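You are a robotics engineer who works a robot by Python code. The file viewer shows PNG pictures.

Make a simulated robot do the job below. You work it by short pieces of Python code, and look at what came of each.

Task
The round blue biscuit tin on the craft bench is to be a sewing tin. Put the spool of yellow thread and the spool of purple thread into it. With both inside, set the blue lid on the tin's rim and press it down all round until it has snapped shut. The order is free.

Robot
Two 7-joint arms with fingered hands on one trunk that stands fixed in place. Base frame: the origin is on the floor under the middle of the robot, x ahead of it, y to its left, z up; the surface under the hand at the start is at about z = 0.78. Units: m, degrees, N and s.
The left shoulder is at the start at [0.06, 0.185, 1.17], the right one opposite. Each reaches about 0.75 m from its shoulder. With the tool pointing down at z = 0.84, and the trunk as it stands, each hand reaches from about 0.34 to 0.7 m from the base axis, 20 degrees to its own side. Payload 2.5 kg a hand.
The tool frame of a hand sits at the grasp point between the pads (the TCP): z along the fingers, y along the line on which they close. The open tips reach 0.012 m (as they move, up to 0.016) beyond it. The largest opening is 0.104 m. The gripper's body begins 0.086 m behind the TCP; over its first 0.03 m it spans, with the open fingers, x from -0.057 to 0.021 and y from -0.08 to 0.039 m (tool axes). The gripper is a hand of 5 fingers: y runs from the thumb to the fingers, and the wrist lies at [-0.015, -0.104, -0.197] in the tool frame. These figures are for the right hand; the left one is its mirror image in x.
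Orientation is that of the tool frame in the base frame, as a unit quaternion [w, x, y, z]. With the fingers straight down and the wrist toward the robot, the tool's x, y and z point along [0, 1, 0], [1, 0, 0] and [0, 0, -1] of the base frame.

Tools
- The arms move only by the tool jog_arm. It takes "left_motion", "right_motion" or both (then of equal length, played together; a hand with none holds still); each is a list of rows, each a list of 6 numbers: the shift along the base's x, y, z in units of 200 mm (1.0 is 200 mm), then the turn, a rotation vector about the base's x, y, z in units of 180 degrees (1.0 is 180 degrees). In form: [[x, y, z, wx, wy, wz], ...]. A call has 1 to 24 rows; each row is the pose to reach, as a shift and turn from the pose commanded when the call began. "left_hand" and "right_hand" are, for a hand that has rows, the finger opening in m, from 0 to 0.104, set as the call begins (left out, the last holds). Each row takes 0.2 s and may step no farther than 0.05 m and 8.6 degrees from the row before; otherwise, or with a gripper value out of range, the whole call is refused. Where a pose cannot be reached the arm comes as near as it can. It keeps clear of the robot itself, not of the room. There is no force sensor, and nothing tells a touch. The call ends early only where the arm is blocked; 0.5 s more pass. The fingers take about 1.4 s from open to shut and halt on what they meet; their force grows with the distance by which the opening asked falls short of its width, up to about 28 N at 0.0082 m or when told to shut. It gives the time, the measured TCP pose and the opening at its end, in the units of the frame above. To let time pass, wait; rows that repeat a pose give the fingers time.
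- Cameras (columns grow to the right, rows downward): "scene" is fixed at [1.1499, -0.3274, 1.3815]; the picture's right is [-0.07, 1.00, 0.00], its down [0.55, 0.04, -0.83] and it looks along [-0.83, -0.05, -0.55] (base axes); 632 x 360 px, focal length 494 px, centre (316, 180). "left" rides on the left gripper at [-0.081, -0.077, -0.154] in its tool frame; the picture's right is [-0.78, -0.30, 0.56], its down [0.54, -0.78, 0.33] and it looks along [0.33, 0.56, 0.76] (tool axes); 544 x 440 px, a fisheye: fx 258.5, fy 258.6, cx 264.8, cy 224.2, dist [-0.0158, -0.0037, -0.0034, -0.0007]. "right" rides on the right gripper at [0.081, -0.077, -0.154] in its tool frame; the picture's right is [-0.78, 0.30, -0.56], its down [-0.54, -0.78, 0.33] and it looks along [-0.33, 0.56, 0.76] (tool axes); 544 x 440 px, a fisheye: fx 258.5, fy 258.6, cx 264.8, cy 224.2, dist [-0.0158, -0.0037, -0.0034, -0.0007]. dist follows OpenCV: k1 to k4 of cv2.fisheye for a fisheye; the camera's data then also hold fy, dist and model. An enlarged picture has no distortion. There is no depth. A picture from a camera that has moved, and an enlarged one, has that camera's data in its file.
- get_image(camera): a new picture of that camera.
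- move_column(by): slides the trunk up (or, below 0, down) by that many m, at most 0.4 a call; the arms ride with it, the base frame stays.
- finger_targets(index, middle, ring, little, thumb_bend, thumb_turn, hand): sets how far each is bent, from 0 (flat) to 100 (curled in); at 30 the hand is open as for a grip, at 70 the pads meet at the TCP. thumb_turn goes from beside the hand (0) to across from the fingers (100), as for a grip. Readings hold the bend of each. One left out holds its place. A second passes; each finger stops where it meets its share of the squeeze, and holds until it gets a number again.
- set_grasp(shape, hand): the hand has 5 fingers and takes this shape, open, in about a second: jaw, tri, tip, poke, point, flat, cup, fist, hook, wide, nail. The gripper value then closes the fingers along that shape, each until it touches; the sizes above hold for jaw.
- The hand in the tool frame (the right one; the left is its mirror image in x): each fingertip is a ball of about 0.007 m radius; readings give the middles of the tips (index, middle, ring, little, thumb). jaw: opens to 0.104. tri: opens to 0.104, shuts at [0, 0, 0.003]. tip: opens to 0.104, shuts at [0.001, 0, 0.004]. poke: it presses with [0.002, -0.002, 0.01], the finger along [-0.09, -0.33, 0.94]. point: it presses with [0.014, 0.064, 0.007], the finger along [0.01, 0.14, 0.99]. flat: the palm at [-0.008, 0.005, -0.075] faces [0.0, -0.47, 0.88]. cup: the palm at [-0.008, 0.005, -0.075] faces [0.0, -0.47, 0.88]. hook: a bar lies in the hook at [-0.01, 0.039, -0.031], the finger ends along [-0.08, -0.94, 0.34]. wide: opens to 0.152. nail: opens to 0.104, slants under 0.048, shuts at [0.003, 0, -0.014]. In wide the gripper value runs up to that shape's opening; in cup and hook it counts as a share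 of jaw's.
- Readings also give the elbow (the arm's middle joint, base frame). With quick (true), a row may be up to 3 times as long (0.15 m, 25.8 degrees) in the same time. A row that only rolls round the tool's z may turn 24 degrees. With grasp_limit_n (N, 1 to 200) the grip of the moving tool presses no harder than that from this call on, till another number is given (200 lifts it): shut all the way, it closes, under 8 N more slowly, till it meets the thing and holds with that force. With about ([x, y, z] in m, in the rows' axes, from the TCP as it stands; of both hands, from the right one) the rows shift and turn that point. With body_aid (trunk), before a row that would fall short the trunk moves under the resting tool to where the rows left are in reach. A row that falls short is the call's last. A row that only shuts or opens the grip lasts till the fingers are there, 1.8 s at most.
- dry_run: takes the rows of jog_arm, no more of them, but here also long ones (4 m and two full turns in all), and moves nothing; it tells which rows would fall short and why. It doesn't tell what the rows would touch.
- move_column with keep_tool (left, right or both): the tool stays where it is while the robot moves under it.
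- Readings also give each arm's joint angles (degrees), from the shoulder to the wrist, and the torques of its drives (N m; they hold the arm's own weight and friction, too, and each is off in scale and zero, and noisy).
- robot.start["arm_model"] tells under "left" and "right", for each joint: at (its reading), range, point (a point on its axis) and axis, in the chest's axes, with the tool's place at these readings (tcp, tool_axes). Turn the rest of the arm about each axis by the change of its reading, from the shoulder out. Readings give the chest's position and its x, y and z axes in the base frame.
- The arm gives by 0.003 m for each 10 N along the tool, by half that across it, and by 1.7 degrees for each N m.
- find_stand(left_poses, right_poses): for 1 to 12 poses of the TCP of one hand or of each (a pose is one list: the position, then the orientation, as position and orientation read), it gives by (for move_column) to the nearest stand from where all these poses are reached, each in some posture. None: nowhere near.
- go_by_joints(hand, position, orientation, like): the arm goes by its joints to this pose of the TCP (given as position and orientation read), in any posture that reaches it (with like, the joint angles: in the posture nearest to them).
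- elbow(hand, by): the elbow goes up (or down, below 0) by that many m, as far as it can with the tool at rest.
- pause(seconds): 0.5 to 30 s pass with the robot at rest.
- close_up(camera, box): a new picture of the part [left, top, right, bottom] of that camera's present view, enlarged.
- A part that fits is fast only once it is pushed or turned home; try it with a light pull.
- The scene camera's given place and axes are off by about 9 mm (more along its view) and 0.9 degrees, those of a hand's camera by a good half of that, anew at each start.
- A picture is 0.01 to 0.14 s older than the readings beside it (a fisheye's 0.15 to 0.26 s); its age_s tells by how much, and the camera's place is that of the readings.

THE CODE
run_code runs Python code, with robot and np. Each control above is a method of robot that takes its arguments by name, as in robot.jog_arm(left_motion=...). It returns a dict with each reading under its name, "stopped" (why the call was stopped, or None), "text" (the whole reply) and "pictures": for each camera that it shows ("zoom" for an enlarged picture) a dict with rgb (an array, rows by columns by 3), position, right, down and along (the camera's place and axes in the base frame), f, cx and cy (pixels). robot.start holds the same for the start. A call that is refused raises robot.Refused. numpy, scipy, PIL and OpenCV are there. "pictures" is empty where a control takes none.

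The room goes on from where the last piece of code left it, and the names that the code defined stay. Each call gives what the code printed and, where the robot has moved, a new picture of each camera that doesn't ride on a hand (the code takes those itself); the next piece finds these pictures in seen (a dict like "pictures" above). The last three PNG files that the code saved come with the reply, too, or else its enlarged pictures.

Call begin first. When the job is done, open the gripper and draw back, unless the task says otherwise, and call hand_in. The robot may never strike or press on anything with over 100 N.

Request:
begin()

```text
The code runs in /workdir/runs/start0.
time_s: 0.0
left_position: [0.4177, -0.0672, 1.102]
left_orientation: [0.0, 0.706, 0.708, 0.0]
left_finger_gap: 0.1037
left_shape: jaw
left_bend: [30.0, 30.0, 30.0, 30.0, 30.0, 97.0]
left_fingertips: [[-0.0058, 0.0577, 0.004], [0.0104, 0.0588, 0.0043], [0.0281, 0.0608, -0.0004], [0.043, 0.0565, -0.0193], [0.0001, -0.0584, 0.0016]]
left_joint angles: [115.1, 8.5, -87.6, 100.3, -101.5, 92.6, -88.5]
left_joint torques: [8.34, 2.53, 2.91, -1.14, -0.8, 0.05, -0.06]
left_elbow: [0.3034, 0.2041, 1.284]
right_position: [0.2848, -0.4348, 1.0971]
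right_orientation: [-0.001, 0.707, 0.707, -0.001]
right_finger_gap: 0.1036
right_shape: jaw
right_bend: [30.0, 30.0, 30.0, 30.0, 30.0, 97.0]
right_fingertips: [[0.0054, 0.0581, 0.0032], [-0.0107, 0.0593, 0.0039], [-0.0279, 0.0588, -0.0001], [-0.0426, 0.0566, -0.019], [0.0005, -0.0589, 0.0026]]
right_joint angles: [68.7, 125.1, -51.8, 115.6, 112.2, -65.6, -3.5]
right_joint torques: [0.73, 3.11, 4.29, -1.94, 0.07, 0.74, 0.02]
right_elbow: [-0.0679, -0.4173, 1.2361]
trunk travel left (down, up): [-0.725, 0.125]
chest position: [0.0026, -0.0029, 1.1695]
chest axes: [[1.0, 0.0004, -0.0023], [-0.0004, 1.0, 0.0023], [0.0023, -0.0023, 1.0]]
at 0 s; pictures: scene
```

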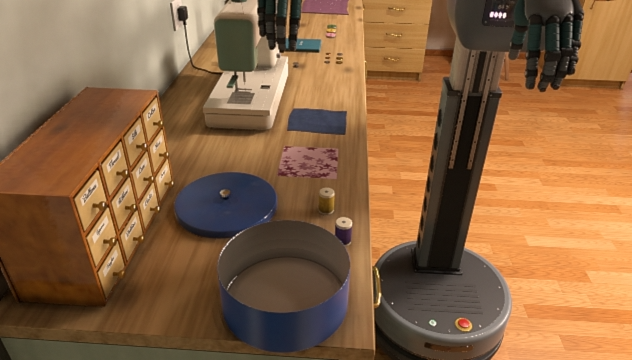

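```python
import numpy as np, cv2, json
from PIL import Image
print(robot.start.keys())
print(robot.start['text'][:3000])
print(robot.start['arm_model'])
def save(p,name,scale=1):
    im=Image.fromarray(p['rgb'])
    if scale!=1: im=im.resize((int(im.width*scale),int(im.height*scale)),Image.LANCZOS)
    im.save(name)
sc=robot.get_image(camera='scene')['pictures']['scene']
print({k:v for k,v in sc.items() if k!='rgb'})
L=robot.get_image(camera='left')['pictures']['left']
R=robot.get_image(camera='right')['pictures']['right']
print({k:v for k,v in L.items() if k!='rgb'})
save(L,'L.png',2);save(R,'R.png',2)
z=robot.close_up(camera='scene',box=[160,150,400,360])['pictures']['zoom']
print({k:v for k,v in z.items() if k!='rgb'}, z['rgb'].shape)
save(z,'z.png')
```

```text
dict_keys(['stopped', 'text', 'time_s', 'left_position', 'left_orientation', 'left_finger_gap', 'left_shape', 'left_bend', 'left_fingertips', 'left_joint angles', 'left_joint torques', 'left_elbow', 'right_position', 'right_orientation', 'right_finger_gap', 'right_shape', 'right_bend', 'right_fingertips', 'right_joint angles', 'right_joint torques', 'right_elbow', 'trunk travel left (down, up)', 'chest position', 'chest axes', 'pictures', 'arm_model'])
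time_s: 0.0
left_position: [0.4177, -0.0672, 1.102]
left_orientation: [0.0, 0.706, 0.708, 0.0]
left_finger_gap: 0.1037
left_shape: jaw
left_bend: [30.0, 30.0, 30.0, 30.0, 30.0, 97.0]
left_fingertips: [[-0.0058, 0.0577, 0.004], [0.0104, 0.0588, 0.0043], [0.0281, 0.0608, -0.0004], [0.043, 0.0565, -0.0193], [0.0001, -0.0584, 0.0016]]
left_joint angles: [115.1, 8.5, -87.6, 100.3, -101.5, 92.6, -88.5]
left_joint torques: [8.34, 2.53, 2.91, -1.14, -0.8, 0.05, -0.06]
left_elbow: [0.3034, 0.2041, 1.284]
right_position: [0.2848, -0.4348, 1.0971]
right_orientation: [-0.001, 0.707, 0.707, -0.001]
right_finger_gap: 0.1036
right_shape: jaw
right_bend: [30.0, 30.0, 30.0, 30.0, 30.0, 97.0]
right_fingertips: [[0.0054, 0.0581, 0.0032], [-0.0107, 0.0593, 0.0039], [-0.0279, 0.0588, -0.0001], [-0.0426, 0.0566, -0.019], [0.0005, -0.0589, 0.0026]]
right_joint angles: [68.7, 125.1, -51.8, 115.6, 112.2, -65.6, -3.5]
right_joint torques: [0.73, 3.11, 4.29, -1.94, 0.07, 0.74, 0.02]
right_elbow: [-0.0679, -0.4173, 1.2361]
trunk travel left (down, up): [-0.725, 0.125]
chest position: [0.0026, -0.0029, 1.1695]
chest axes: [[1.0, 0.0004, -0.0023], [-0.0004, 1.0, 0.0023], [0.0023, -0.0023, 1.0]]
{'left': {'at': [115.11, 8.45, -87.62, 100.32, -101.51, 92.65, -88.53], 'range': [[-66.0, 170.0], [-23.0, 147.0], [-147.0, 147.0], [2.0, 144.0], [-164.0, 164.0], [-115.0, 115.0], [-172.0, 172.0]], 'point': [[0.0573, 0.1275, -0.0002], [0.0573, 0.1877, -0.0003], [0.1298, 0.1996, 0.0338], [0.3012, 0.2078, 0.1155], [0.3154, 0.1257, 0.1262], [0.3072, -0.0474, 0.1306], [0.3404, -0.0476, 0.0868]], 'axis': [[0.0, -1.0, 0.0023], [-0.4265, 0.0021, 0.9045], [-0.8947, -0.1479, -0.4215], [0.4316, -0.0432, -0.901], [0.0471, 0.9986, -0.0253], [0.7966, -0.0223, 0.6041], [-0.6042, 0.0024, 0.7968]], 'slides': [False, False, False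, False, False, False, False], 'tcp': [0.4123, -0.0631, -0.0662], 'tool_axes': [[-0.0013, 1.0, -0.0039], [1.0, 0.0013, 0.003], [0.003, -0.0039, -1.0]]}, 'right': {'at': [68.71, 125.11, -51.84, 115.57, 112.2, -65.62, -3.5], 'range': [[-66.0, 170.0], [-23.0, 147.0], [-147.0, 147.0], [2.0, 144.0], [-164.0, 164.0], [-115.0, 115.0], [-172.0, 172.0]], 'point': [[0.0573, -0.1221, 0.0004], [0.0573, -0.1823, 0.0005], [0.0139, -0.2486, 0.0175], [-0.0711, -0.4121, 0.064], [0.0058, -0.4352, 0.0887], [0.1747, -0.4447, 0.127], [0.2079, -0.4448, 0.0832]], 'axis': [[0.0, -1.0, 0.0023], [-0.3609, -0.0021, -0.9326], [-0.5364, -0.8175, 0.2094], [-0.1875, 0.3574, 0.9149], [0.9738, -0.0545, 0.2209], [-0.0484, -0.9983, -0.0328], [0.6044, -0.0031, -0.7967]], 'slides': [False, False, False, False, False, False, False], 'tcp': [0.2798, -0.4304, -0.0699], 'tool_axes': [[-0.0001, 1.0, -0.0041], [1.0, 0.0002, 0.0032], [0.0032, -0.0041, -1.0]]}}
{'position': array([ 1.1499, -0.3274,  1.3815]), 'right': array([-0.066 ,  0.9978,  0.    ]), 'down': array([ 0.5523,  0.0365, -0.8328]), 'along': array([-0.831 , -0.0549, -0.5535]), 'f': 494.5, 'cx': 316.0, 'cy': 180.0, 'age_s': 0.073}
{'position': array([ 0.34  , -0.1495,  1.256 ]), 'right': array([-0.2945, -0.7771, -0.5563]), 'down': array([-0.7793,  0.5322, -0.3308]), 'along': array([ 0.553 ,  0.3361, -0.7623]), 'f': 258.5, 'cx': 264.8, 'cy': 224.2, 'fy': 258.6, 'dist': array([-0.0158, -0.0037, -0.0034, -0.0007]), 'model': 'fisheye', 'age_s': 0.207}
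{'position': array([ 1.1499, -0.3274,  1.3815]), 'right': array([-0.066 ,  0.9978,  0.    ]), 'down': array([ 0.5523,  0.0365, -0.8328]), 'along': array([-0.831 , -0.0549, -0.5535]), 'f': 847.8, 'cx': 377.7, 'cy': 51.4, 'age_s': 0.073} (360, 632, 3)
at 0 s; pictures: L.png, R.png, z.png
```

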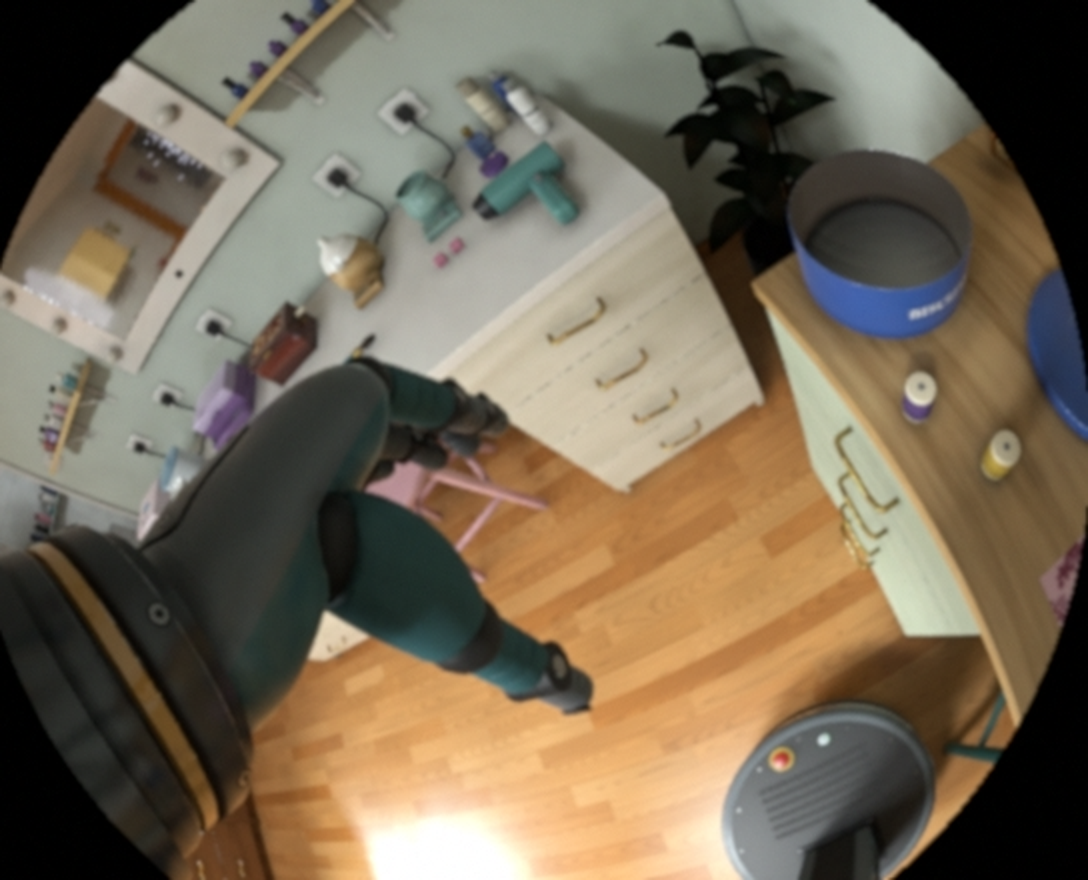

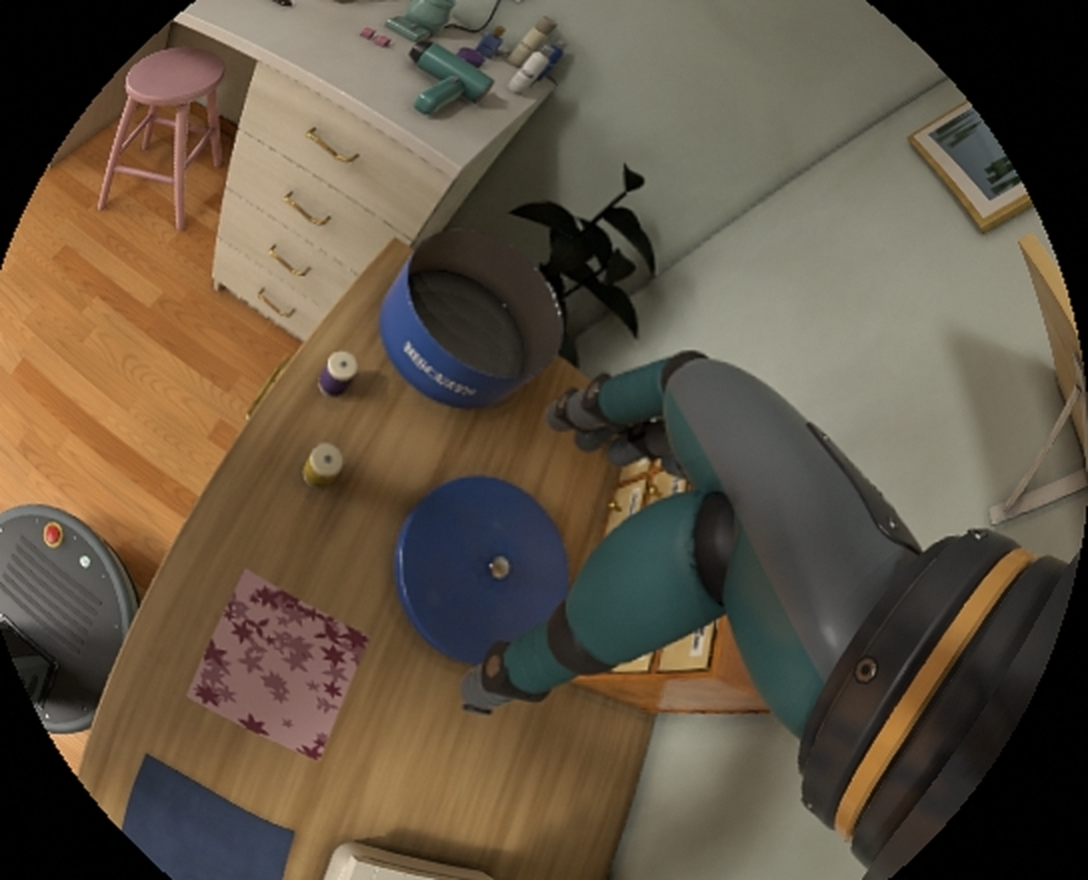

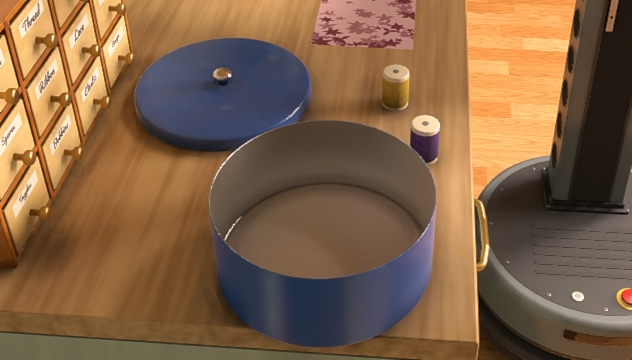

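```python
def ray(p,u,v):
    if p.get('model')=='fisheye':
        K=np.array([[p['f'],0,p['cx']],[0,p['fy'],p['cy']],[0,0,1.]])
        xd=(u-p['cx'])/p['f']; yd=(v-p['cy'])/p['fy']
        td=np.hypot(xd,yd); th=td; k=p['dist']
        for _ in range(20):
            th=td/(1+k[0]*th**2+k[1]*th**4+k[2]*th**6+k[3]*th**8)
        s=np.sin(th)/max(td,1e-9)
        d=np.array([xd*s,yd*s,np.cos(th)])
    else:
        d=np.array([(u-p['cx'])/p['f'],(v-p['cy'])/p.get('fy',p['f']),1.])
    w=d[0]*p['right']+d[1]*p['down']+d[2]*p['along']
    return np.array(p['position']),w/np.linalg.norm(w)
def proj(p,X):
    X=np.atleast_2d(X)-p['position']
    c=np.stack([X@p['right'],X@p['down'],X@p['along']],1)
    if p.get('model')=='fisheye':
        r=np.hypot(c[:,0],c[:,1]); th=np.arctan2(r,c[:,2]);k=p['dist']
        td=th*(1+k[0]*th**2+k[1]*th**4+k[2]*th**6+k[3]*th**8)
        return np.stack([p['cx']+p['f']*td*c[:,0]/r,p['cy']+p['fy']*td*c[:,1]/r],1)
    return np.stack([p['cx']+p['f']*c[:,0]/c[:,2],p['cy']+p.get('fy',p['f'])*c[:,1]/c[:,2]],1)
def onz(p,u,v,z):
    o,d=ray(p,u,v); return o+d*(z-o[2])/d[2]
def tri(obs):
    A=np.zeros((3,3));b=np.zeros(3);rs=[]
    for p,u,v in obs:
        o,d=ray(p,u,v);M=np.eye(3)-np.outer(d,d);A+=M;b+=M@o;rs.append((o,M))
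    X=np.linalg.solve(A,b)
    return X,[round(float(np.linalg.norm(M@(X-o))),4) for o,M in rs]
L0,R0,z0,sc0=L,R,z,sc
for n,o in dict(purple=[(z,425.5,123),(L,920/2,386/2),(R,342/2,365/2)],yellow=[(z,396,71),(L,1006/2,445/2),(R,326/2,460/2)],knob=[(z,222,73),(R,499/2,568/2)]).items():
    print(n,tri(o), tri(o[1:]) if len(o)>2 else '')
a=robot.close_up(camera='scene',box=[170,160,285,240])['pictures']['zoom'];save(a,'a.png',2)
b=robot.close_up(camera='scene',box=[290,180,380,250])['pictures']['zoom'];save(b,'b.png',2)
c=robot.close_up(camera='right',box=[140,100,310,350])['pictures']['zoom'];save(c,'c.png',2)
```

```text
purple (array([ 0.46770816, -0.32282438,  0.83719583]), [0.0034, 0.0074, 0.0059]) (array([ 0.47940517, -0.32641426,  0.81296225]), [0.0015, 0.0015])
yellow (array([ 0.37948202, -0.35771575,  0.83861218]), [0.0037, 0.0075, 0.0059]) (array([ 0.38658985, -0.36325864,  0.81395172]), [0.001, 0.001])
knob (array([ 0.37790858, -0.55410131,  0.82980522]), [0.0009, 0.0009])
at 0 s; pictures: a.png, b.png, c.png
```

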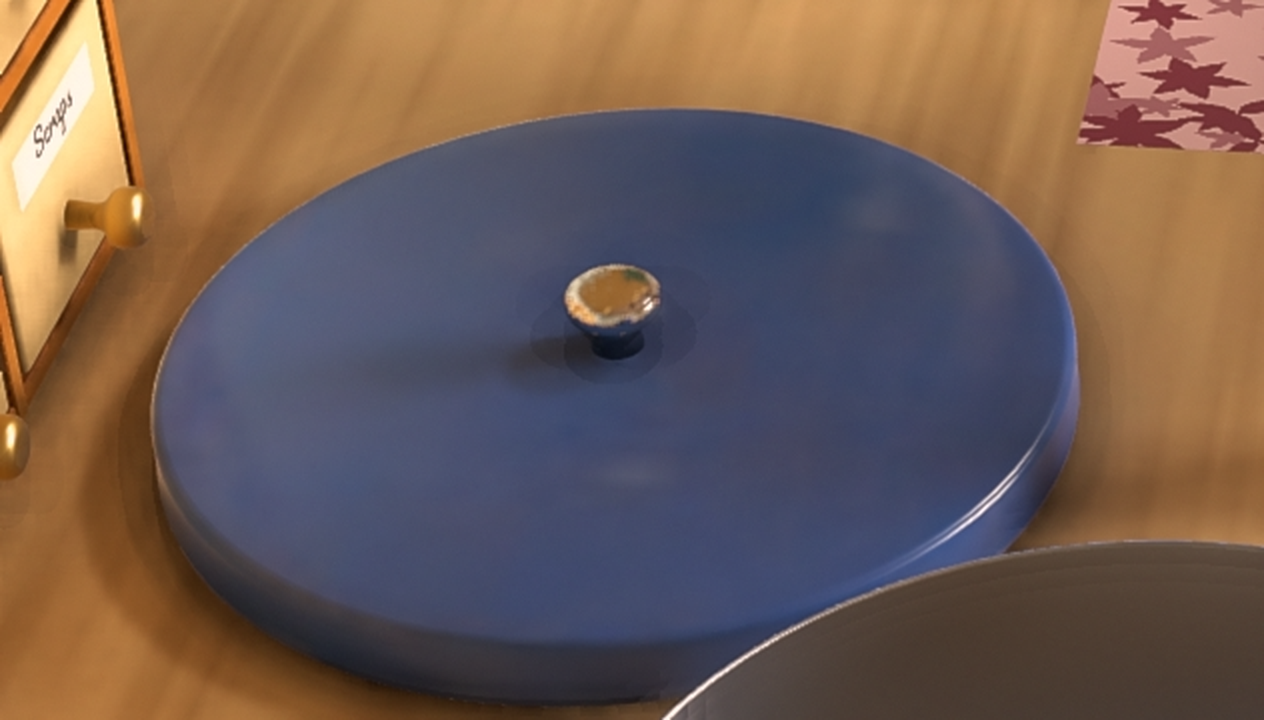

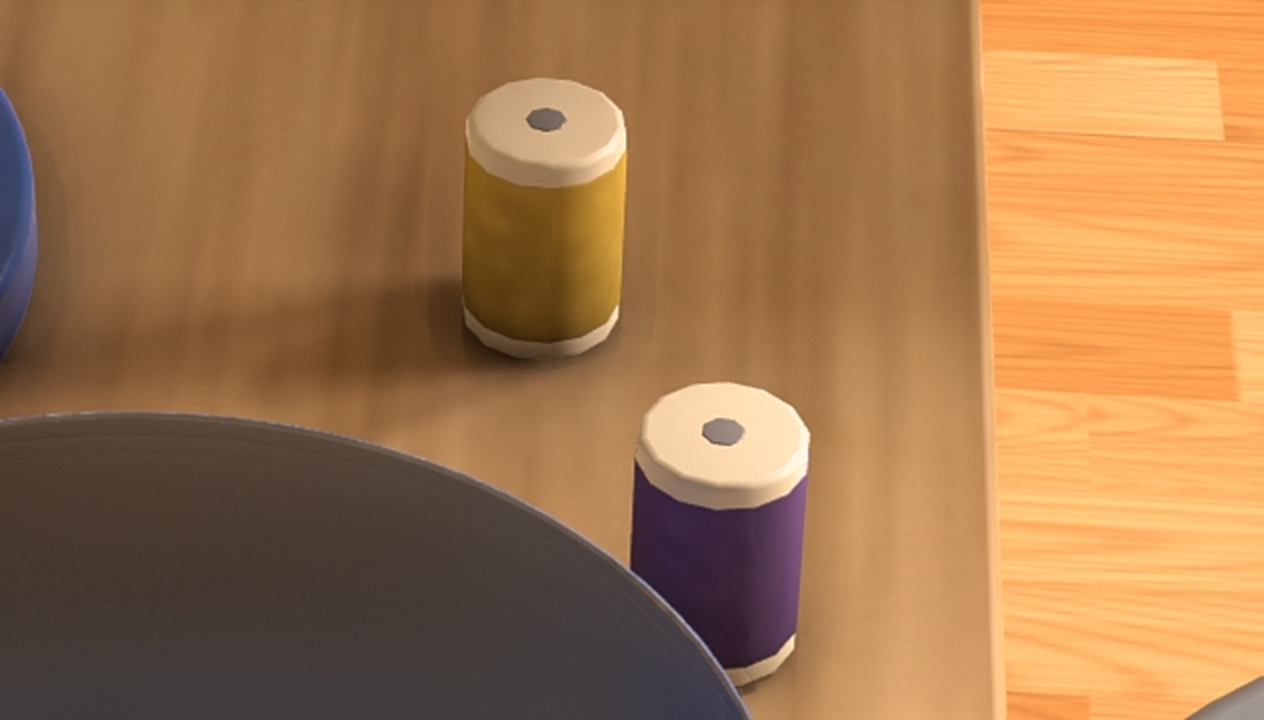

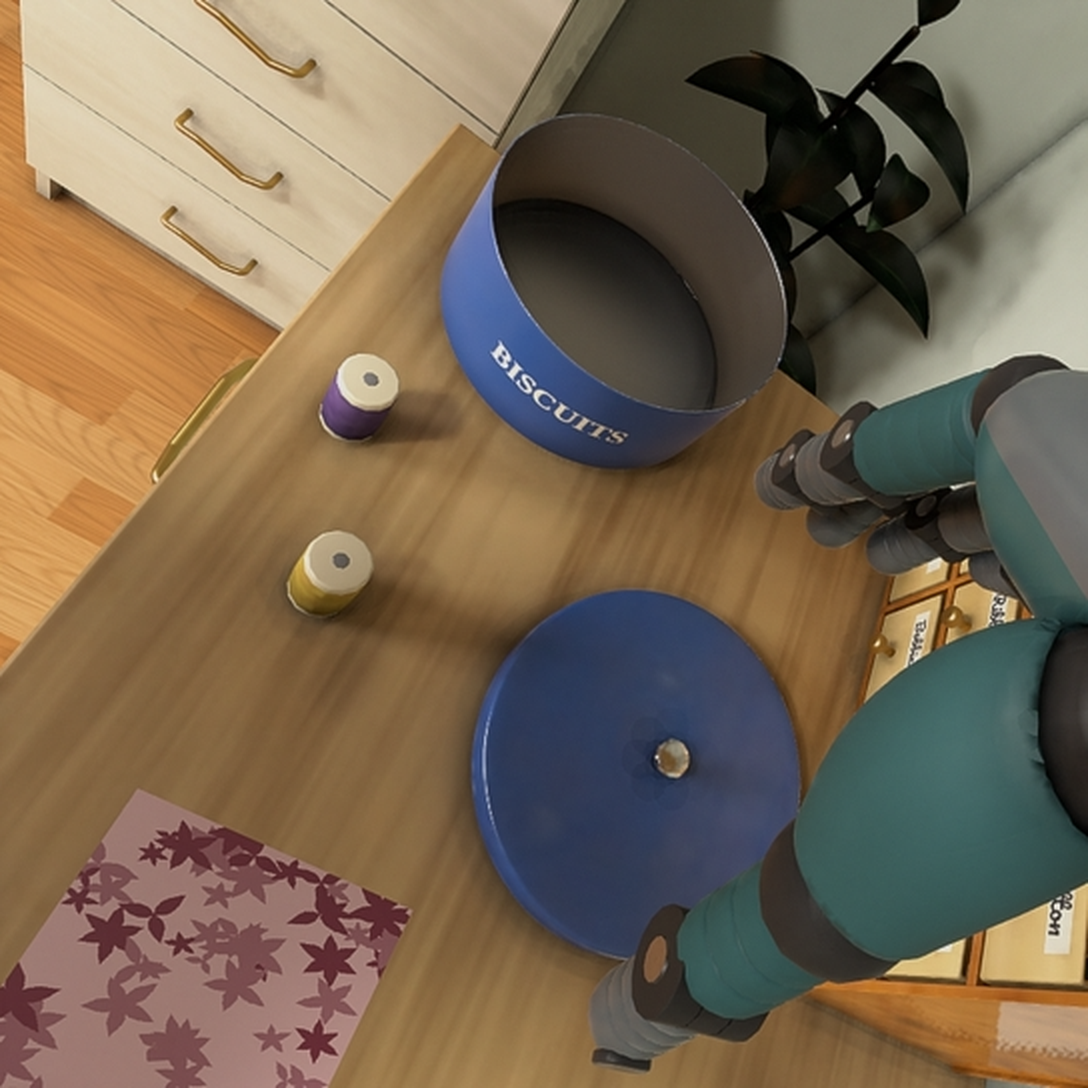

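```python
from scipy.optimize import least_squares
from scipy.spatial.transform import Rotation as Rot
print({k:v for k,v in c.items() if k!='rgb'},c['rgb'].shape)
print('purple',tri([(b,723/2,432/2),(c,371/2,379/2)]))
print('yellow',tri([(b,546/2,120/2),(c,341/2,561/2)]))
print('knob',tri([(a,612/2,294/2),(c,673/2,758/2)]))
def fitcirc(obs,x0):
    def res(x):
        r=[]
        for p,pts in obs:
            for u,v in pts:
                X=onz(p,u,v,x[2]); r.append(np.hypot(*(X[:2]-x[:2]))-x[3])
        return r
    s=least_squares(res,x0); return s.x,np.round(s.fun,4)
print(fitcirc([(z0,[(210,200),(437,195),(330,121),(322,279),(250,137),(410,150)]),(c,[(u/2,v/2) for u,v in [(493,200),(590,114),(787,310),(700,411),(560,345),(700,165)]])],[.58,-.42,.87,.1]))
print(fitcirc([(a,[(u/2,v/2) for u,v in [(152,410),(680,109),(1076,340),(570,640),(400,160),(950,172)]]),(c,[(u/2,v/2) for u,v in [(486,770),(640,590),(799,790),(540,900),(750,650)]])],[.38,-.55,.8,.1]))
for n,(u,v) in dict(corner=(462,124),cloth1=(138,789),cloth2=(411,910)).items(): print(n,onz(c,u/2,v/2,.78))
for u,v in [(105,305),(173,190),(18,300),(205,125),(270,128),(374,355),(0,337)]: print((u,v),onz(sc0,u,v,.78))
print(onz(sc0,72,196,.98),onz(sc0,158,91,.98))
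```

```text
{'position': array([ 0.2073, -0.3539,  1.2515]), 'right': array([ 0.2967, -0.7765,  0.5558]), 'down': array([-0.7773, -0.5345, -0.3319]), 'along': array([ 0.5547, -0.3336, -0.7622]), 'f': 466.6, 'cx': 362.8, 'cy': 269.7, 'age_s': 0.22} (544, 544, 3)
purple (array([ 0.46608796, -0.32675685,  0.83948054]), [0.0032, 0.0032])
yellow (array([ 0.37741049, -0.3613365 ,  0.84122836]), [0.0032, 0.0032])
knob (array([ 0.37911344, -0.55432401,  0.83090164]), [0.0001, 0.0001])
(array([ 0.61241753, -0.41260255,  0.87776144,  0.09587891]), array([-0.0022,  0.0046,  0.0001,  0.0028,  0.0041, -0.0005, -0.0025,
       -0.0011,  0.0006, -0.0005, -0.0023, -0.003 ]))
(array([ 0.37916046, -0.55449826,  0.81575306,  0.09613572]), array([ 0.0024,  0.0012,  0.003 ,  0.002 ,  0.0016,  0.0002, -0.0015,
       -0.0007, -0.0023, -0.0034, -0.0025]))
corner [ 0.7065715  -0.27832014  0.78      ]
cloth1 [ 0.27010875 -0.349043    0.78      ]
cloth2 [ 0.27095376 -0.47776901  0.78      ]
(105, 305) [ 0.62774927 -0.6985497   0.78      ]
(173, 190) [ 0.30540868 -0.68882934  0.78      ]
(18, 300) [ 0.62672833 -0.84272688  0.78      ]
(205, 125) [ 0.00449866 -0.69666736  0.78      ]
(270, 128) [ 0.01004493 -0.52305668  0.78      ]
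(374, 355) [ 0.69372621 -0.2741803   0.78      ]
(0, 337) [ 0.69874394 -0.82816849  0.78      ]
[ 0.60997677 -0.70511569  0.98      ] [ 0.24534524 -0.70569029  0.98      ]
at 0 s; pictures: none, as the robot has not moved
```

```python
S={'r':robot.start}
def q2R(q): return Rot.from_quat([q[1],q[2],q[3],q[0]])
def R2q(R):
    q=R.as_quat(); return [float(q[3]),float(q[0]),float(q[1]),float(q[2])]
def pose(h='right',r=None):
    r=r or S['r']; return np.array(r[h+'_position'],float),q2R(r[h+'_orientation'])
RD=Rot.from_matrix(np.array([[0,1,0],[1,0,0],[0,0,-1.]]).T)
def yaw(d): return Rot.from_euler('z',d,degrees=True)*RD
def mkrows(p0,R0_,p1,R1,step=0.03,astep=6,nmin=1):
    dp=np.array(p1)-p0; rv=(R1*R0_.inv()).as_rotvec()
    n=int(max(nmin,np.ceil(np.linalg.norm(dp)/step),np.ceil(np.degrees(np.linalg.norm(rv))/astep)))
    return [[float(x) for x in np.r_[dp*(i/n)/0.2,rv*(i/n)/np.pi]] for i in range(1,n+1)]
def rep(r,h='right'):
    p,Rr=pose(h,r)
    print('t',r['time_s'],'stop',r['stopped'],h,'p',p,'rv',np.round((Rr*RD.inv()).as_rotvec(degrees=True),1),'gap',r[h+'_finger_gap'],'J',r[h+'_joint angles'],'T',r[h+'_joint torques'],'elb',r[h+'_elbow'])
def goto(p1,R1=None,h='right',step=0.03,astep=6,hold=0,quiet=False,**kw):
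    p0,Ra=pose(h)
    if R1 is None: R1=Ra
    rows=mkrows(p0,Ra,p1,R1,step,astep)
    if len(rows)>24-hold:
        f=(24-hold)/len(rows)
        pm=p0+(np.array(p1)-p0)*f*0.95; Rm=Rot.from_rotvec((R1*Ra.inv()).as_rotvec()*f*0.95)*Ra
        r=goto(pm,Rm,h,step,astep,0,True,**kw)
        if r['stopped']: rep(r,h); return r
        return goto(p1,R1,h,step,astep,hold,quiet,**kw)
    rows+= [rows[-1]]*hold
    r=robot.jog_arm(**{h+'_motion':rows},**kw); S['r']=r
    if not quiet: rep(r,h)
    return r
def dry(p1,R1,h='right'):
    p0,Ra=pose(h); rows=mkrows(p0,Ra,p1,R1,0.05,8)
    print(robot.dry_run(**{h+'_motion':rows[:24]})['text'][:600])
dry([0.40,-0.42,1.05],yaw(0))
dry([0.61,-0.41,0.83],yaw(0))
dry([0.70,-0.41,0.89],yaw(0))
dry([0.38,-0.555,0.82],yaw(0))
dry([0.38,-0.555,0.82],yaw(-30))
dry([0.38,-0.36,0.80],yaw(-30))
```

```text
every row is in reach
right fingertips at the last pose, as now bent (base frame): [[0.457, -0.413, 1.048], [0.458, -0.43, 1.047], [0.458, -0.447, 1.051], [0.456, -0.462, 1.07], [0.34, -0.419, 1.048]]
every row is in reach
right fingertips at the last pose, as now bent (base frame): [[0.667, -0.403, 0.828], [0.668, -0.42, 0.827], [0.668, -0.437, 0.831], [0.666, -0.452, 0.85], [0.55, -0.409, 0.828]]
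right hand would fall short: row 9, 10 (row 9: the arm is stretched; short by 0.031 m and 0.0 degrees; no clear posture reaches the last pose from here; with body_aid the robot looks for a place from which the rows are in reach)
right fingertips at the last pose, as now bent (base frame): [[0.757, -0.403, 0.888], [0.758, -0.42, 0.887], [0.758, -0.437, 0.891], [0.756, -0.452, 0.91], [0.64, -0.409, 0.888]]
every row is in reach
right fingertips at the last pose, as now bent (base frame): [[0.437, -0.548, 0.818], [0.438, -0.565, 0.817], [0.438, -0.582, 0.821], [0.436, -0.597, 0.84], [0.32, -0.554, 0.818]]
every row is in reach
right fingertips at the last pose, as now bent (base frame): [[0.432, -0.578, 0.818], [0.424, -0.593, 0.817], [0.416, -0.608, 0.821], [0.407, -0.62, 0.84], [0.328, -0.525, 0.818]]
every row is in reach
right fingertips at the last pose, as now bent (base frame): [[0.432, -0.383, 0.798], [0.424, -0.398, 0.797], [0.416, -0.413, 0.801], [0.407, -0.425, 0.82], [0.328, -0.33, 0.798]]
at 0 s; pictures: scene
```

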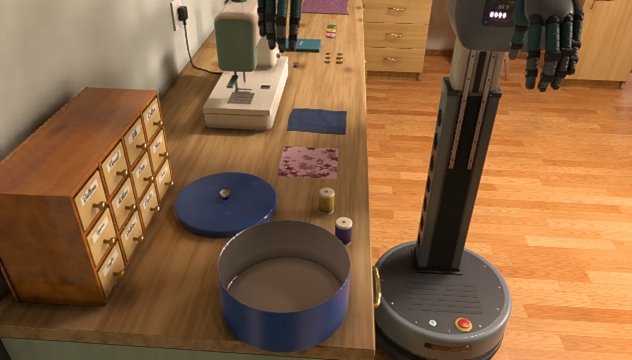

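```python
def zoom_at(cam,X,half,name=None,scale=2,pic=None):
    p=pic or robot.get_image(camera=cam)['pictures'][cam]
    u,v=proj(p,X)[0]; H,W=p['rgb'].shape[:2]
    hw=half; hh=half if cam!='scene' else half*360/632
    u=min(max(u,hw),W-hw); v=min(max(v,hh),H-hh)
    z=robot.close_up(camera=cam,box=[int(u-hw),int(v-hh),int(u+hw),int(v+hh)])['pictures']['zoom']
    if name: save(z,name,scale)
    return z
views=[]
pts0=dict(purple=[0.466,-0.327,0.838],yellow=[0.378,-0.361,0.838],knob=[0.379,-0.554,0.83],tin=[0.61,-0.412,0.87])
def collect():
    robot.pause(seconds=0.5)
    r=robot.get_image(camera='right'); p=r['pictures']['right']
    d=dict(full=p,pose=pose('right',r))
    for n,X in pts0.items():
        d[n]=zoom_at('right',X,(45 if n!='tin' else 100),pic=p)
    views.append(d); return d
collect()
goto([0.36,-0.50,1.02],yaw(0)); collect()
goto([0.42,-0.44,1.00],yaw(0)); collect()
goto([0.38,-0.46,1.00],yaw(-30)); collect()
def sheet(names,vs,fn,sz=360):
    im=np.vstack([np.hstack([cv2.resize(v[n]['rgb'],(sz,sz),interpolation=cv2.INTER_AREA) for n in names]) for v in vs]); Image.fromarray(im).save(fn)
sheet(['full','purple','yellow','knob','tin'],views,'s.png',320)
```

```text
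Traceback (most recent call last):
  File "code5", line 19, in <module>
    collect()
    ~~~~~~~^^
  File "code5", line 15, in collect
    d=dict(full=p,pose=pose('right',r))
                       ~~~~^^^^^^^^^^^
  File "code4", line 7, in pose
    r=r or S['r']; return np.array(r[h+'_position'],float),q2R(r[h+'_orientation'])
                                   ~^^^^^^^^^^^^^^^
KeyError: 'right_position'
at 1 s; pictures: scene
```

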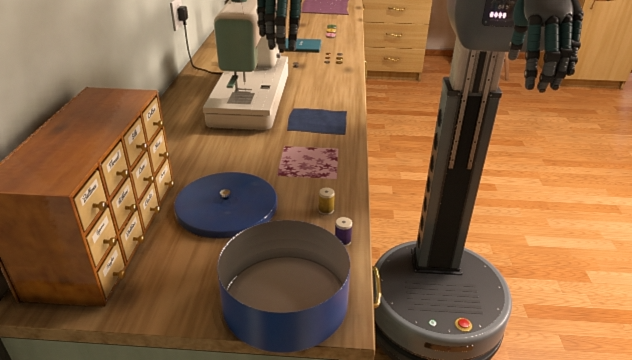

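```python
def collect():
    r=robot.pause(seconds=0.5); S['r']=r
    p=robot.get_image(camera='right')['pictures']['right']
    d=dict(full=p,pose=pose('right',r))
    for n,X in pts0.items():
        d[n]=zoom_at('right',X,(45 if n!='tin' else 100),pic=p)
    views.append(d); return d
collect()
goto([0.36,-0.50,1.02],yaw(0)); collect()
goto([0.42,-0.44,1.00],yaw(0)); collect()
goto([0.38,-0.46,1.00],yaw(-30)); collect()
def sheet(names,vs,fn,sz=360):
    im=np.vstack([np.hstack([cv2.resize(v[n]['rgb'],(sz,sz),interpolation=cv2.INTER_AREA) for n in names]) for v in vs]); Image.fromarray(im).save(fn)
sheet(['full','purple','yellow','knob','tin'],views,'s.png',320)
```

```text
t 3.1 stop None right p [ 0.3599 -0.4998  1.02  ] rv [0.1 0.1 0. ] gap 0.1036 J [63.1, 108.2, -61.8, 95.9, 105.7, -55.3, -12.4] T [3.32, 4.97, 4.92, -0.81, 0.22, 0.79, 0.04] elb [0.0036, -0.4487, 1.2094]
t 4.7 stop None right p [ 0.4203 -0.4391  1.0011] rv [-0.3  0.   0. ] gap 0.1037 J [59.4, 95.8, -55.9, 100.4, 88.9, -56.0, 6.8] T [4.47, 4.1, 5.07, -0.38, -0.11, 0.83, 0.04] elb [0.057, -0.4542, 1.1851]
t 6.9 stop None right p [ 0.3794 -0.4607  0.9985] rv [  0.2   0.2 -30.3] gap 0.1037 J [56.7, 104.1, -56.8, 113.8, 69.8, -61.0, 49.9] T [3.1, 5.02, 5.02, -0.75, -0.5, 0.38, 0.07] elb [0.0266, -0.4478, 1.2046]
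at 7 s; pictures: scene, s.png
```

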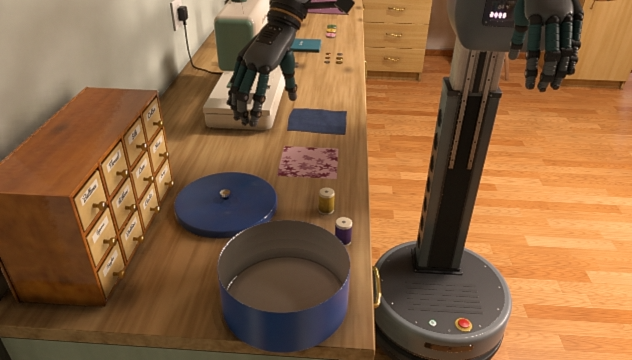

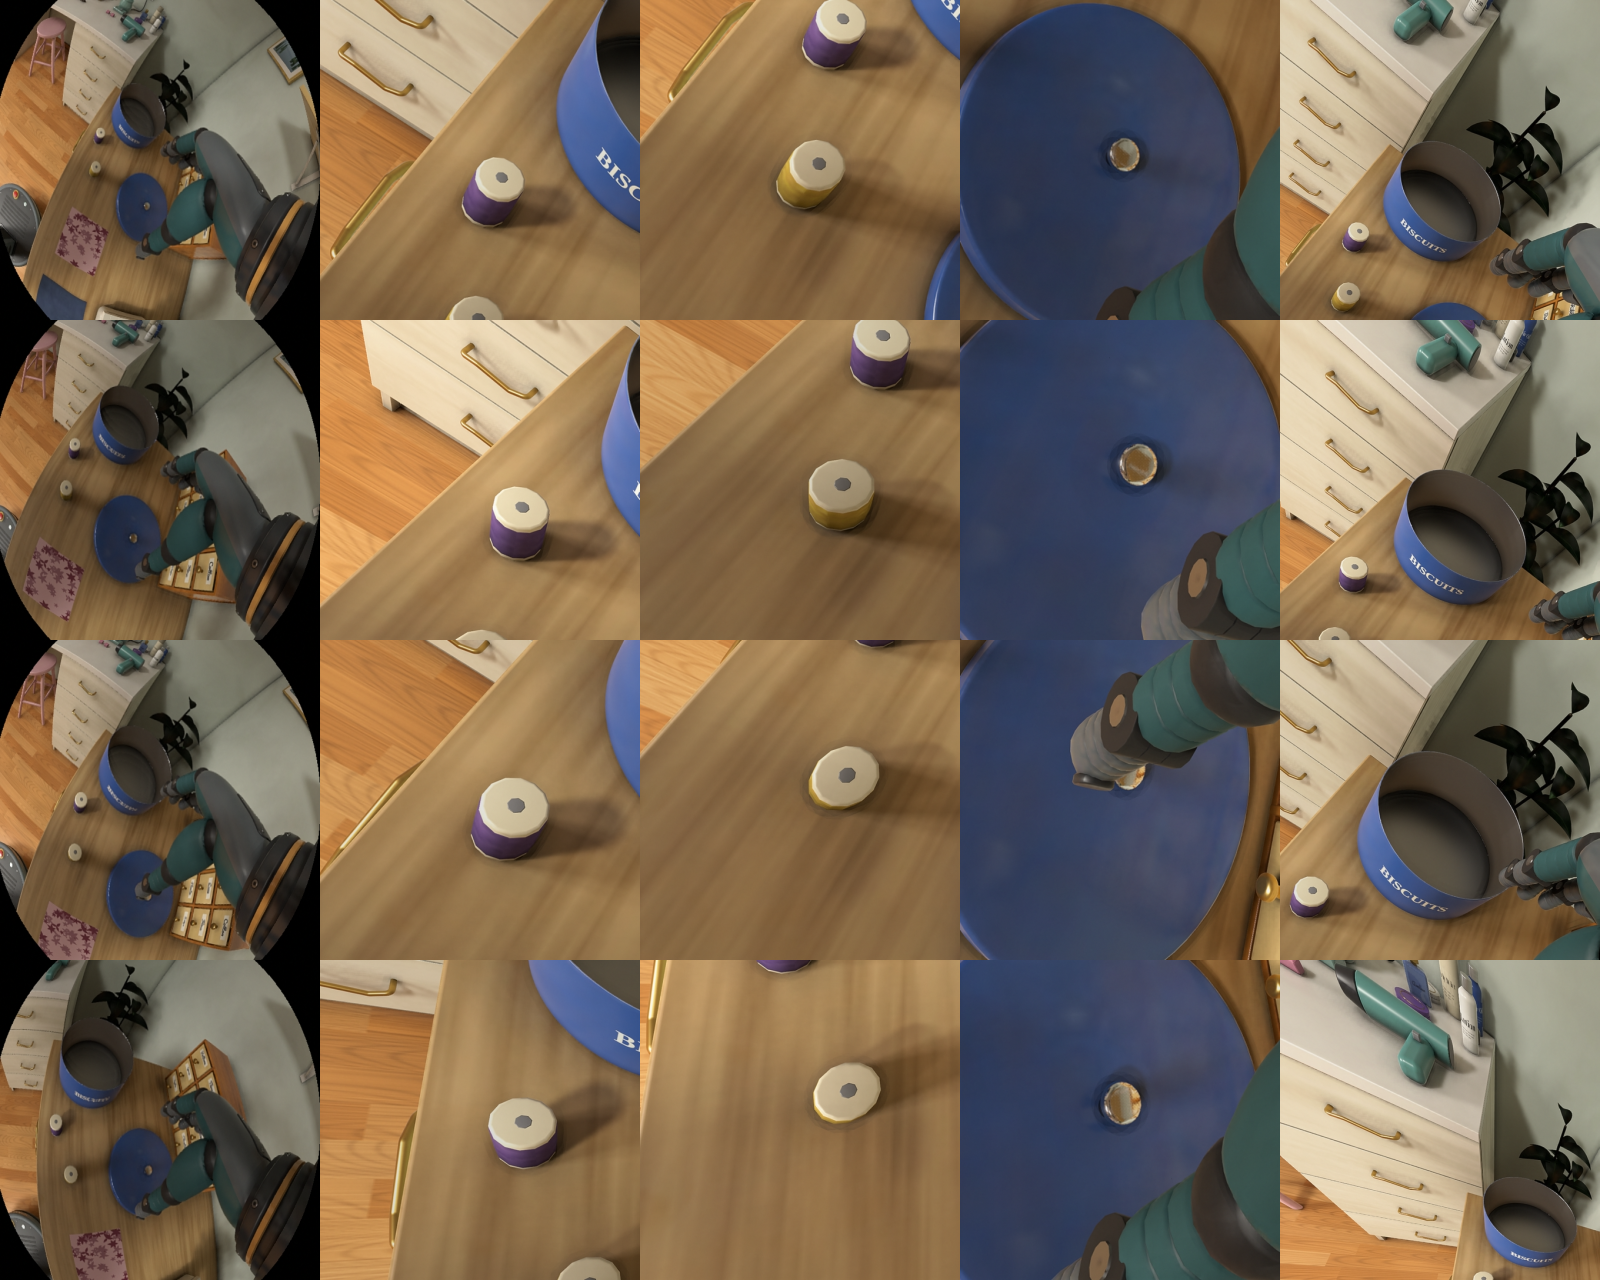

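```python
goto([0.40,-0.46,0.97],yaw(-60)); collect()
goto([0.46,-0.42,0.96],yaw(-20)); collect()
goto([0.44,-0.36,0.97],yaw(25)); collect()
goto([0.36,-0.38,0.96],Rot.from_euler('y',20,degrees=True)*yaw(10)); collect()
goto([0.45,-0.40,1.0],Rot.from_euler('x',15,degrees=True)*yaw(0)); collect()
sheet(['full','purple','yellow','knob','tin'],views[4:],'s.png',320)
```

```text
t 8.8 stop None right p [ 0.3994 -0.4585  0.9703] rv [  0.3  -0.4 -60. ] gap 0.1037 J [54.4, 88.5, -53.9, 111.7, 52.3, -85.9, 84.1] T [5.23, 5.45, 4.67, -0.33, -0.61, 0.16, -0.02] elb [0.0859, -0.4544, 1.1651]
t 11.2 stop None right p [ 0.4595 -0.4193  0.9606] rv [ -0.2  -0.2 -20. ] gap 0.1037 J [53.5, 84.0, -52.9, 102.4, 62.0, -62.4, 42.8] T [5.73, 5.53, 4.87, 0.07, -0.48, 0.61, 0.07] elb [0.1054, -0.4521, 1.1554]
t 13.9 stop None right p [ 0.4409 -0.3625  0.97  ] rv [-0.3  0.  24.9] gap 0.1037 J [52.3, 85.9, -50.4, 99.9, 96.0, -56.0, -14.5] T [5.65, 5.33, 5.06, -0.3, 0.14, 0.75, 0.06] elb [0.0965, -0.4549, 1.1603]
t 15.7 stop None right p [ 0.3599 -0.3786  0.96  ] rv [ 2.1 20.2 10. ] gap 0.1037 J [52.4, 90.3, -50.2, 104.9, 92.8, -74.8, 5.7] T [5.44, 4.6, 4.96, -0.69, -0.02, 0.32, 0.01] elb [0.0788, -0.4551, 1.1725]
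t 17.8 stop None right p [ 0.4499 -0.401   0.9994] rv [15.  -0.2 -0.2] gap 0.1037 J [52.6, 88.4, -47.9, 91.3, 101.5, -56.6, 4.3] T [5.25, 6.05, 4.91, 0.04, 0.18, 0.81, -0.01] elb [0.0869, -0.4563, 1.1699]
at 18 s; pictures: scene, s.png
```

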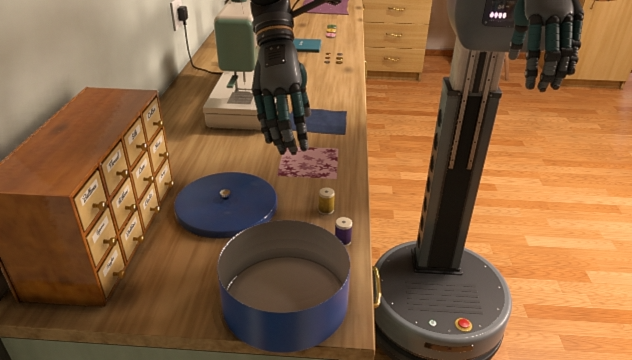

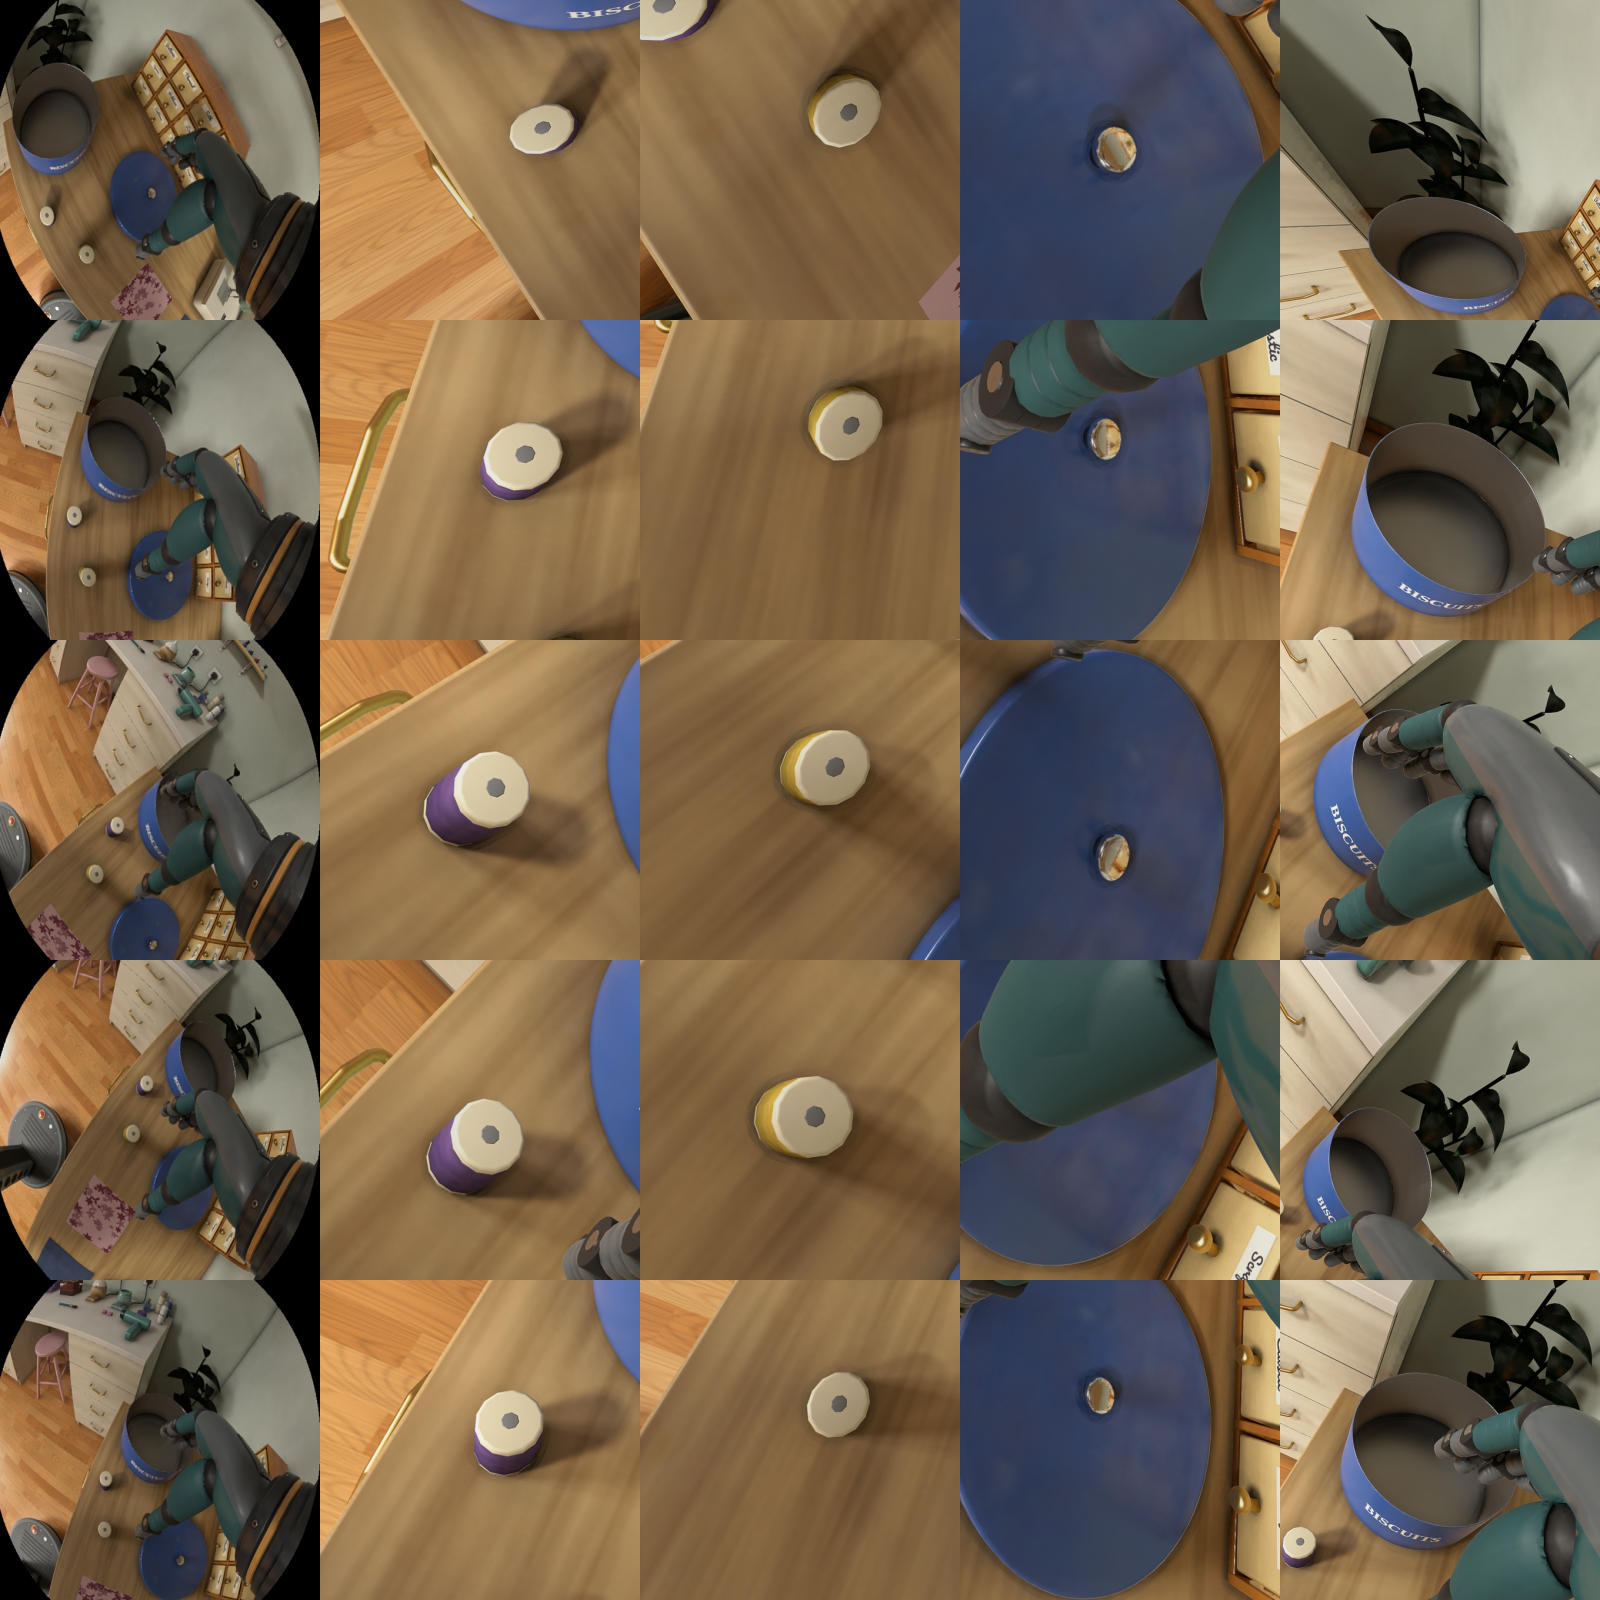

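```python
k=544/320
ap={'purple':[(501,177),(522,507),(516,805),(523,1121),(542,127),(525,454),(495,787),(490,1134),(510,1420)],
'yellow':[(819,163),(843,484),(847,775),(848,1090),(848,111),(851,425),(835,766),(815,1116),(839,1404)],
'knob':[(1125,154),(1139,464),None,(1123,1102),(1116,149),(1107,439),(1114,857),None,(1101,1395)]}
obs=[]
for n,l in ap.items():
    for i,uv in enumerate(l):
        if uv is None: continue
        u=((uv[0]%320)+.5)*k-.5; v=((uv[1]%320)+.5)*k-.5
        im=views[i][n]['rgb'].astype(float)
        if n!='knob':
            g=im[...,0]; x0,y0=int(u)-24,int(v)-24
            w=g[y0:y0+49,x0:x0+49]; th=(np.median(w[22:27,22:27])+np.percentile(w,80))/2
            nn,lab,st,ce=cv2.connectedComponentsWithStats((w<th).astype(np.uint8))
            cu,cv_=ce[lab[24,24]]; u,v=x0+cu,y0+cv_
        obs.append((n,i,u,v))
def corr(p,Rt,x):
    # x: camera mount error in tool frame (shift, rotvec)
    q=dict(p); dR=Rt*Rot.from_rotvec(x[3:6])*Rt.inv()
    q['position']=p['position']+Rt.apply(x[:3])
    for a_ in('right','down','along'): q[a_]=dR.apply(p[a_])
    return q
names=['purple','yellow','knob']
def res(x):
    r=[]
    for n,i,u,v in obs:
        p=corr(views[i][n],views[i]['pose'][1],x[:6]); X=x[6+3*names.index(n):9+3*names.index(n)]
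        r+=list((proj(p,X)[0]-[u+.5,v+.5])/p['f']/0.002)
    r+=list(x[:3]/0.004)+list(x[3:6]/np.radians(.5))
    r.append((x[8]-x[11])/0.001)
    return np.array(r)
x0=np.r_[np.zeros(6),np.concatenate([pts0[n] for n in names])]
s=least_squares(res,x0,x_scale=0.001)
print(np.round(s.x[:3],4),np.degrees(s.x[3:6]),np.round(s.x[6:].reshape(3,3),4),np.std(s.fun))
print(np.round(np.sqrt(np.diag(np.linalg.inv(s.jac.T@s.jac))),4))
print(np.round(s.fun,1))
XC=s.x[:6].copy()
```

```text
[ 0.0083 -0.0049 -0.0002] [ 0.15169377 -0.66692648  0.12006626] [[ 0.4684 -0.3253  0.8228]
 [ 0.3779 -0.3612  0.8225]
 [ 0.38   -0.5611  0.8109]] 1.1828074880428885
[0.0013 0.001  0.0013 0.0028 0.0035 0.0021 0.0005 0.0005 0.0019 0.0003
 0.0003 0.0018 0.0005 0.0009 0.0017]
[ 0.6 -0.8  0.2  0.2 -2.  -0.5  1.9  0.4 -0.3 -1.7 -1.9  1.2  1.6 -0.2
 -0.7 -0.2  0.1  1.   0.7 -0.8 -0.   0.5 -2.2 -0.   1.8  0.9  0.2 -1.3
 -1.8  1.2  2.5 -0.7 -0.9 -0.9  0.6  0.3  0.3 -0.7 -0.3  1.1  0.4  1.4
  0.6 -0.8 -3.   0.2  2.8  0.6 -1.2 -0.6  2.1 -1.2 -0.1  0.3 -1.3  0.2
  0.4]
at 18 s; pictures: none, as the robot has not moved
```

```python
def cv_(i,n): return corr(views[i][n],views[i]['pose'][1],XC)
def circ(c,r,n=72,a0=0,a1=360):
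    t=np.radians(np.linspace(a0,a1,n)); return np.stack([c[0]+r*np.cos(t),c[1]+r*np.sin(t),np.full(n,c[2])],1)
def overlay(p,sets,scale=2):
    im=cv2.resize(p['rgb'],None,fx=scale,fy=scale,interpolation=cv2.INTER_CUBIC).copy()
    cols=[(255,0,0),(0,255,0),(255,255,0),(0,255,255),(255,0,255)]
    for j,X in enumerate(sets):
        for u,v in proj(p,X):
            if np.isfinite(u) and abs(u)<5000 and abs(v)<5000: cv2.circle(im,(int(round(u*scale-.5)),int(round(v*scale-.5))),1,cols[j%5],-1)
    return im
def sh(i,pts): return (cv_(i,'tin'),[(((u%320)+.5)*k,((v%320)+.5)*k) for u,v in pts])
x,f=fitcirc([sh(0,[(1401,165),(1440,141),(1502,210),(1475,243)]),sh(1,[(1408,505),(1445,470),(1526,550),(1490,583)]),sh(2,[(1378,800),(1430,751),(1523,840)]),
 sh(4,[(1368,235),(1430,197),(1526,260),(1470,300)]),sh(5,[(1366,485),(1430,422),(1545,540),(1490,595)]),sh(8,[(1355,1420),(1405,1372)])],[.61,-.41,.86,.09])
print(x,f)
ims=[overlay(cv_(i,'tin'),[circ(x[:3],x[3]),circ([x[0],x[1],.78],x[3])],1.5) for i in (1,2,4,5)]
Image.fromarray(np.vstack([np.hstack(ims[:2]),np.hstack(ims[2:])])).save('o.png')
```

```text
[ 0.61748619 -0.41349351  0.86535872  0.09864398] [ 0.0008  0.0009  0.003   0.0015 -0.0013 -0.0007 -0.0007 -0.0003 -0.0006
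  0.0003  0.0019 -0.0004 -0.006  -0.0024  0.0029  0.      0.0009 -0.0008
 -0.0015 -0.0013  0.0039]
at 18 s; pictures: o.png
```

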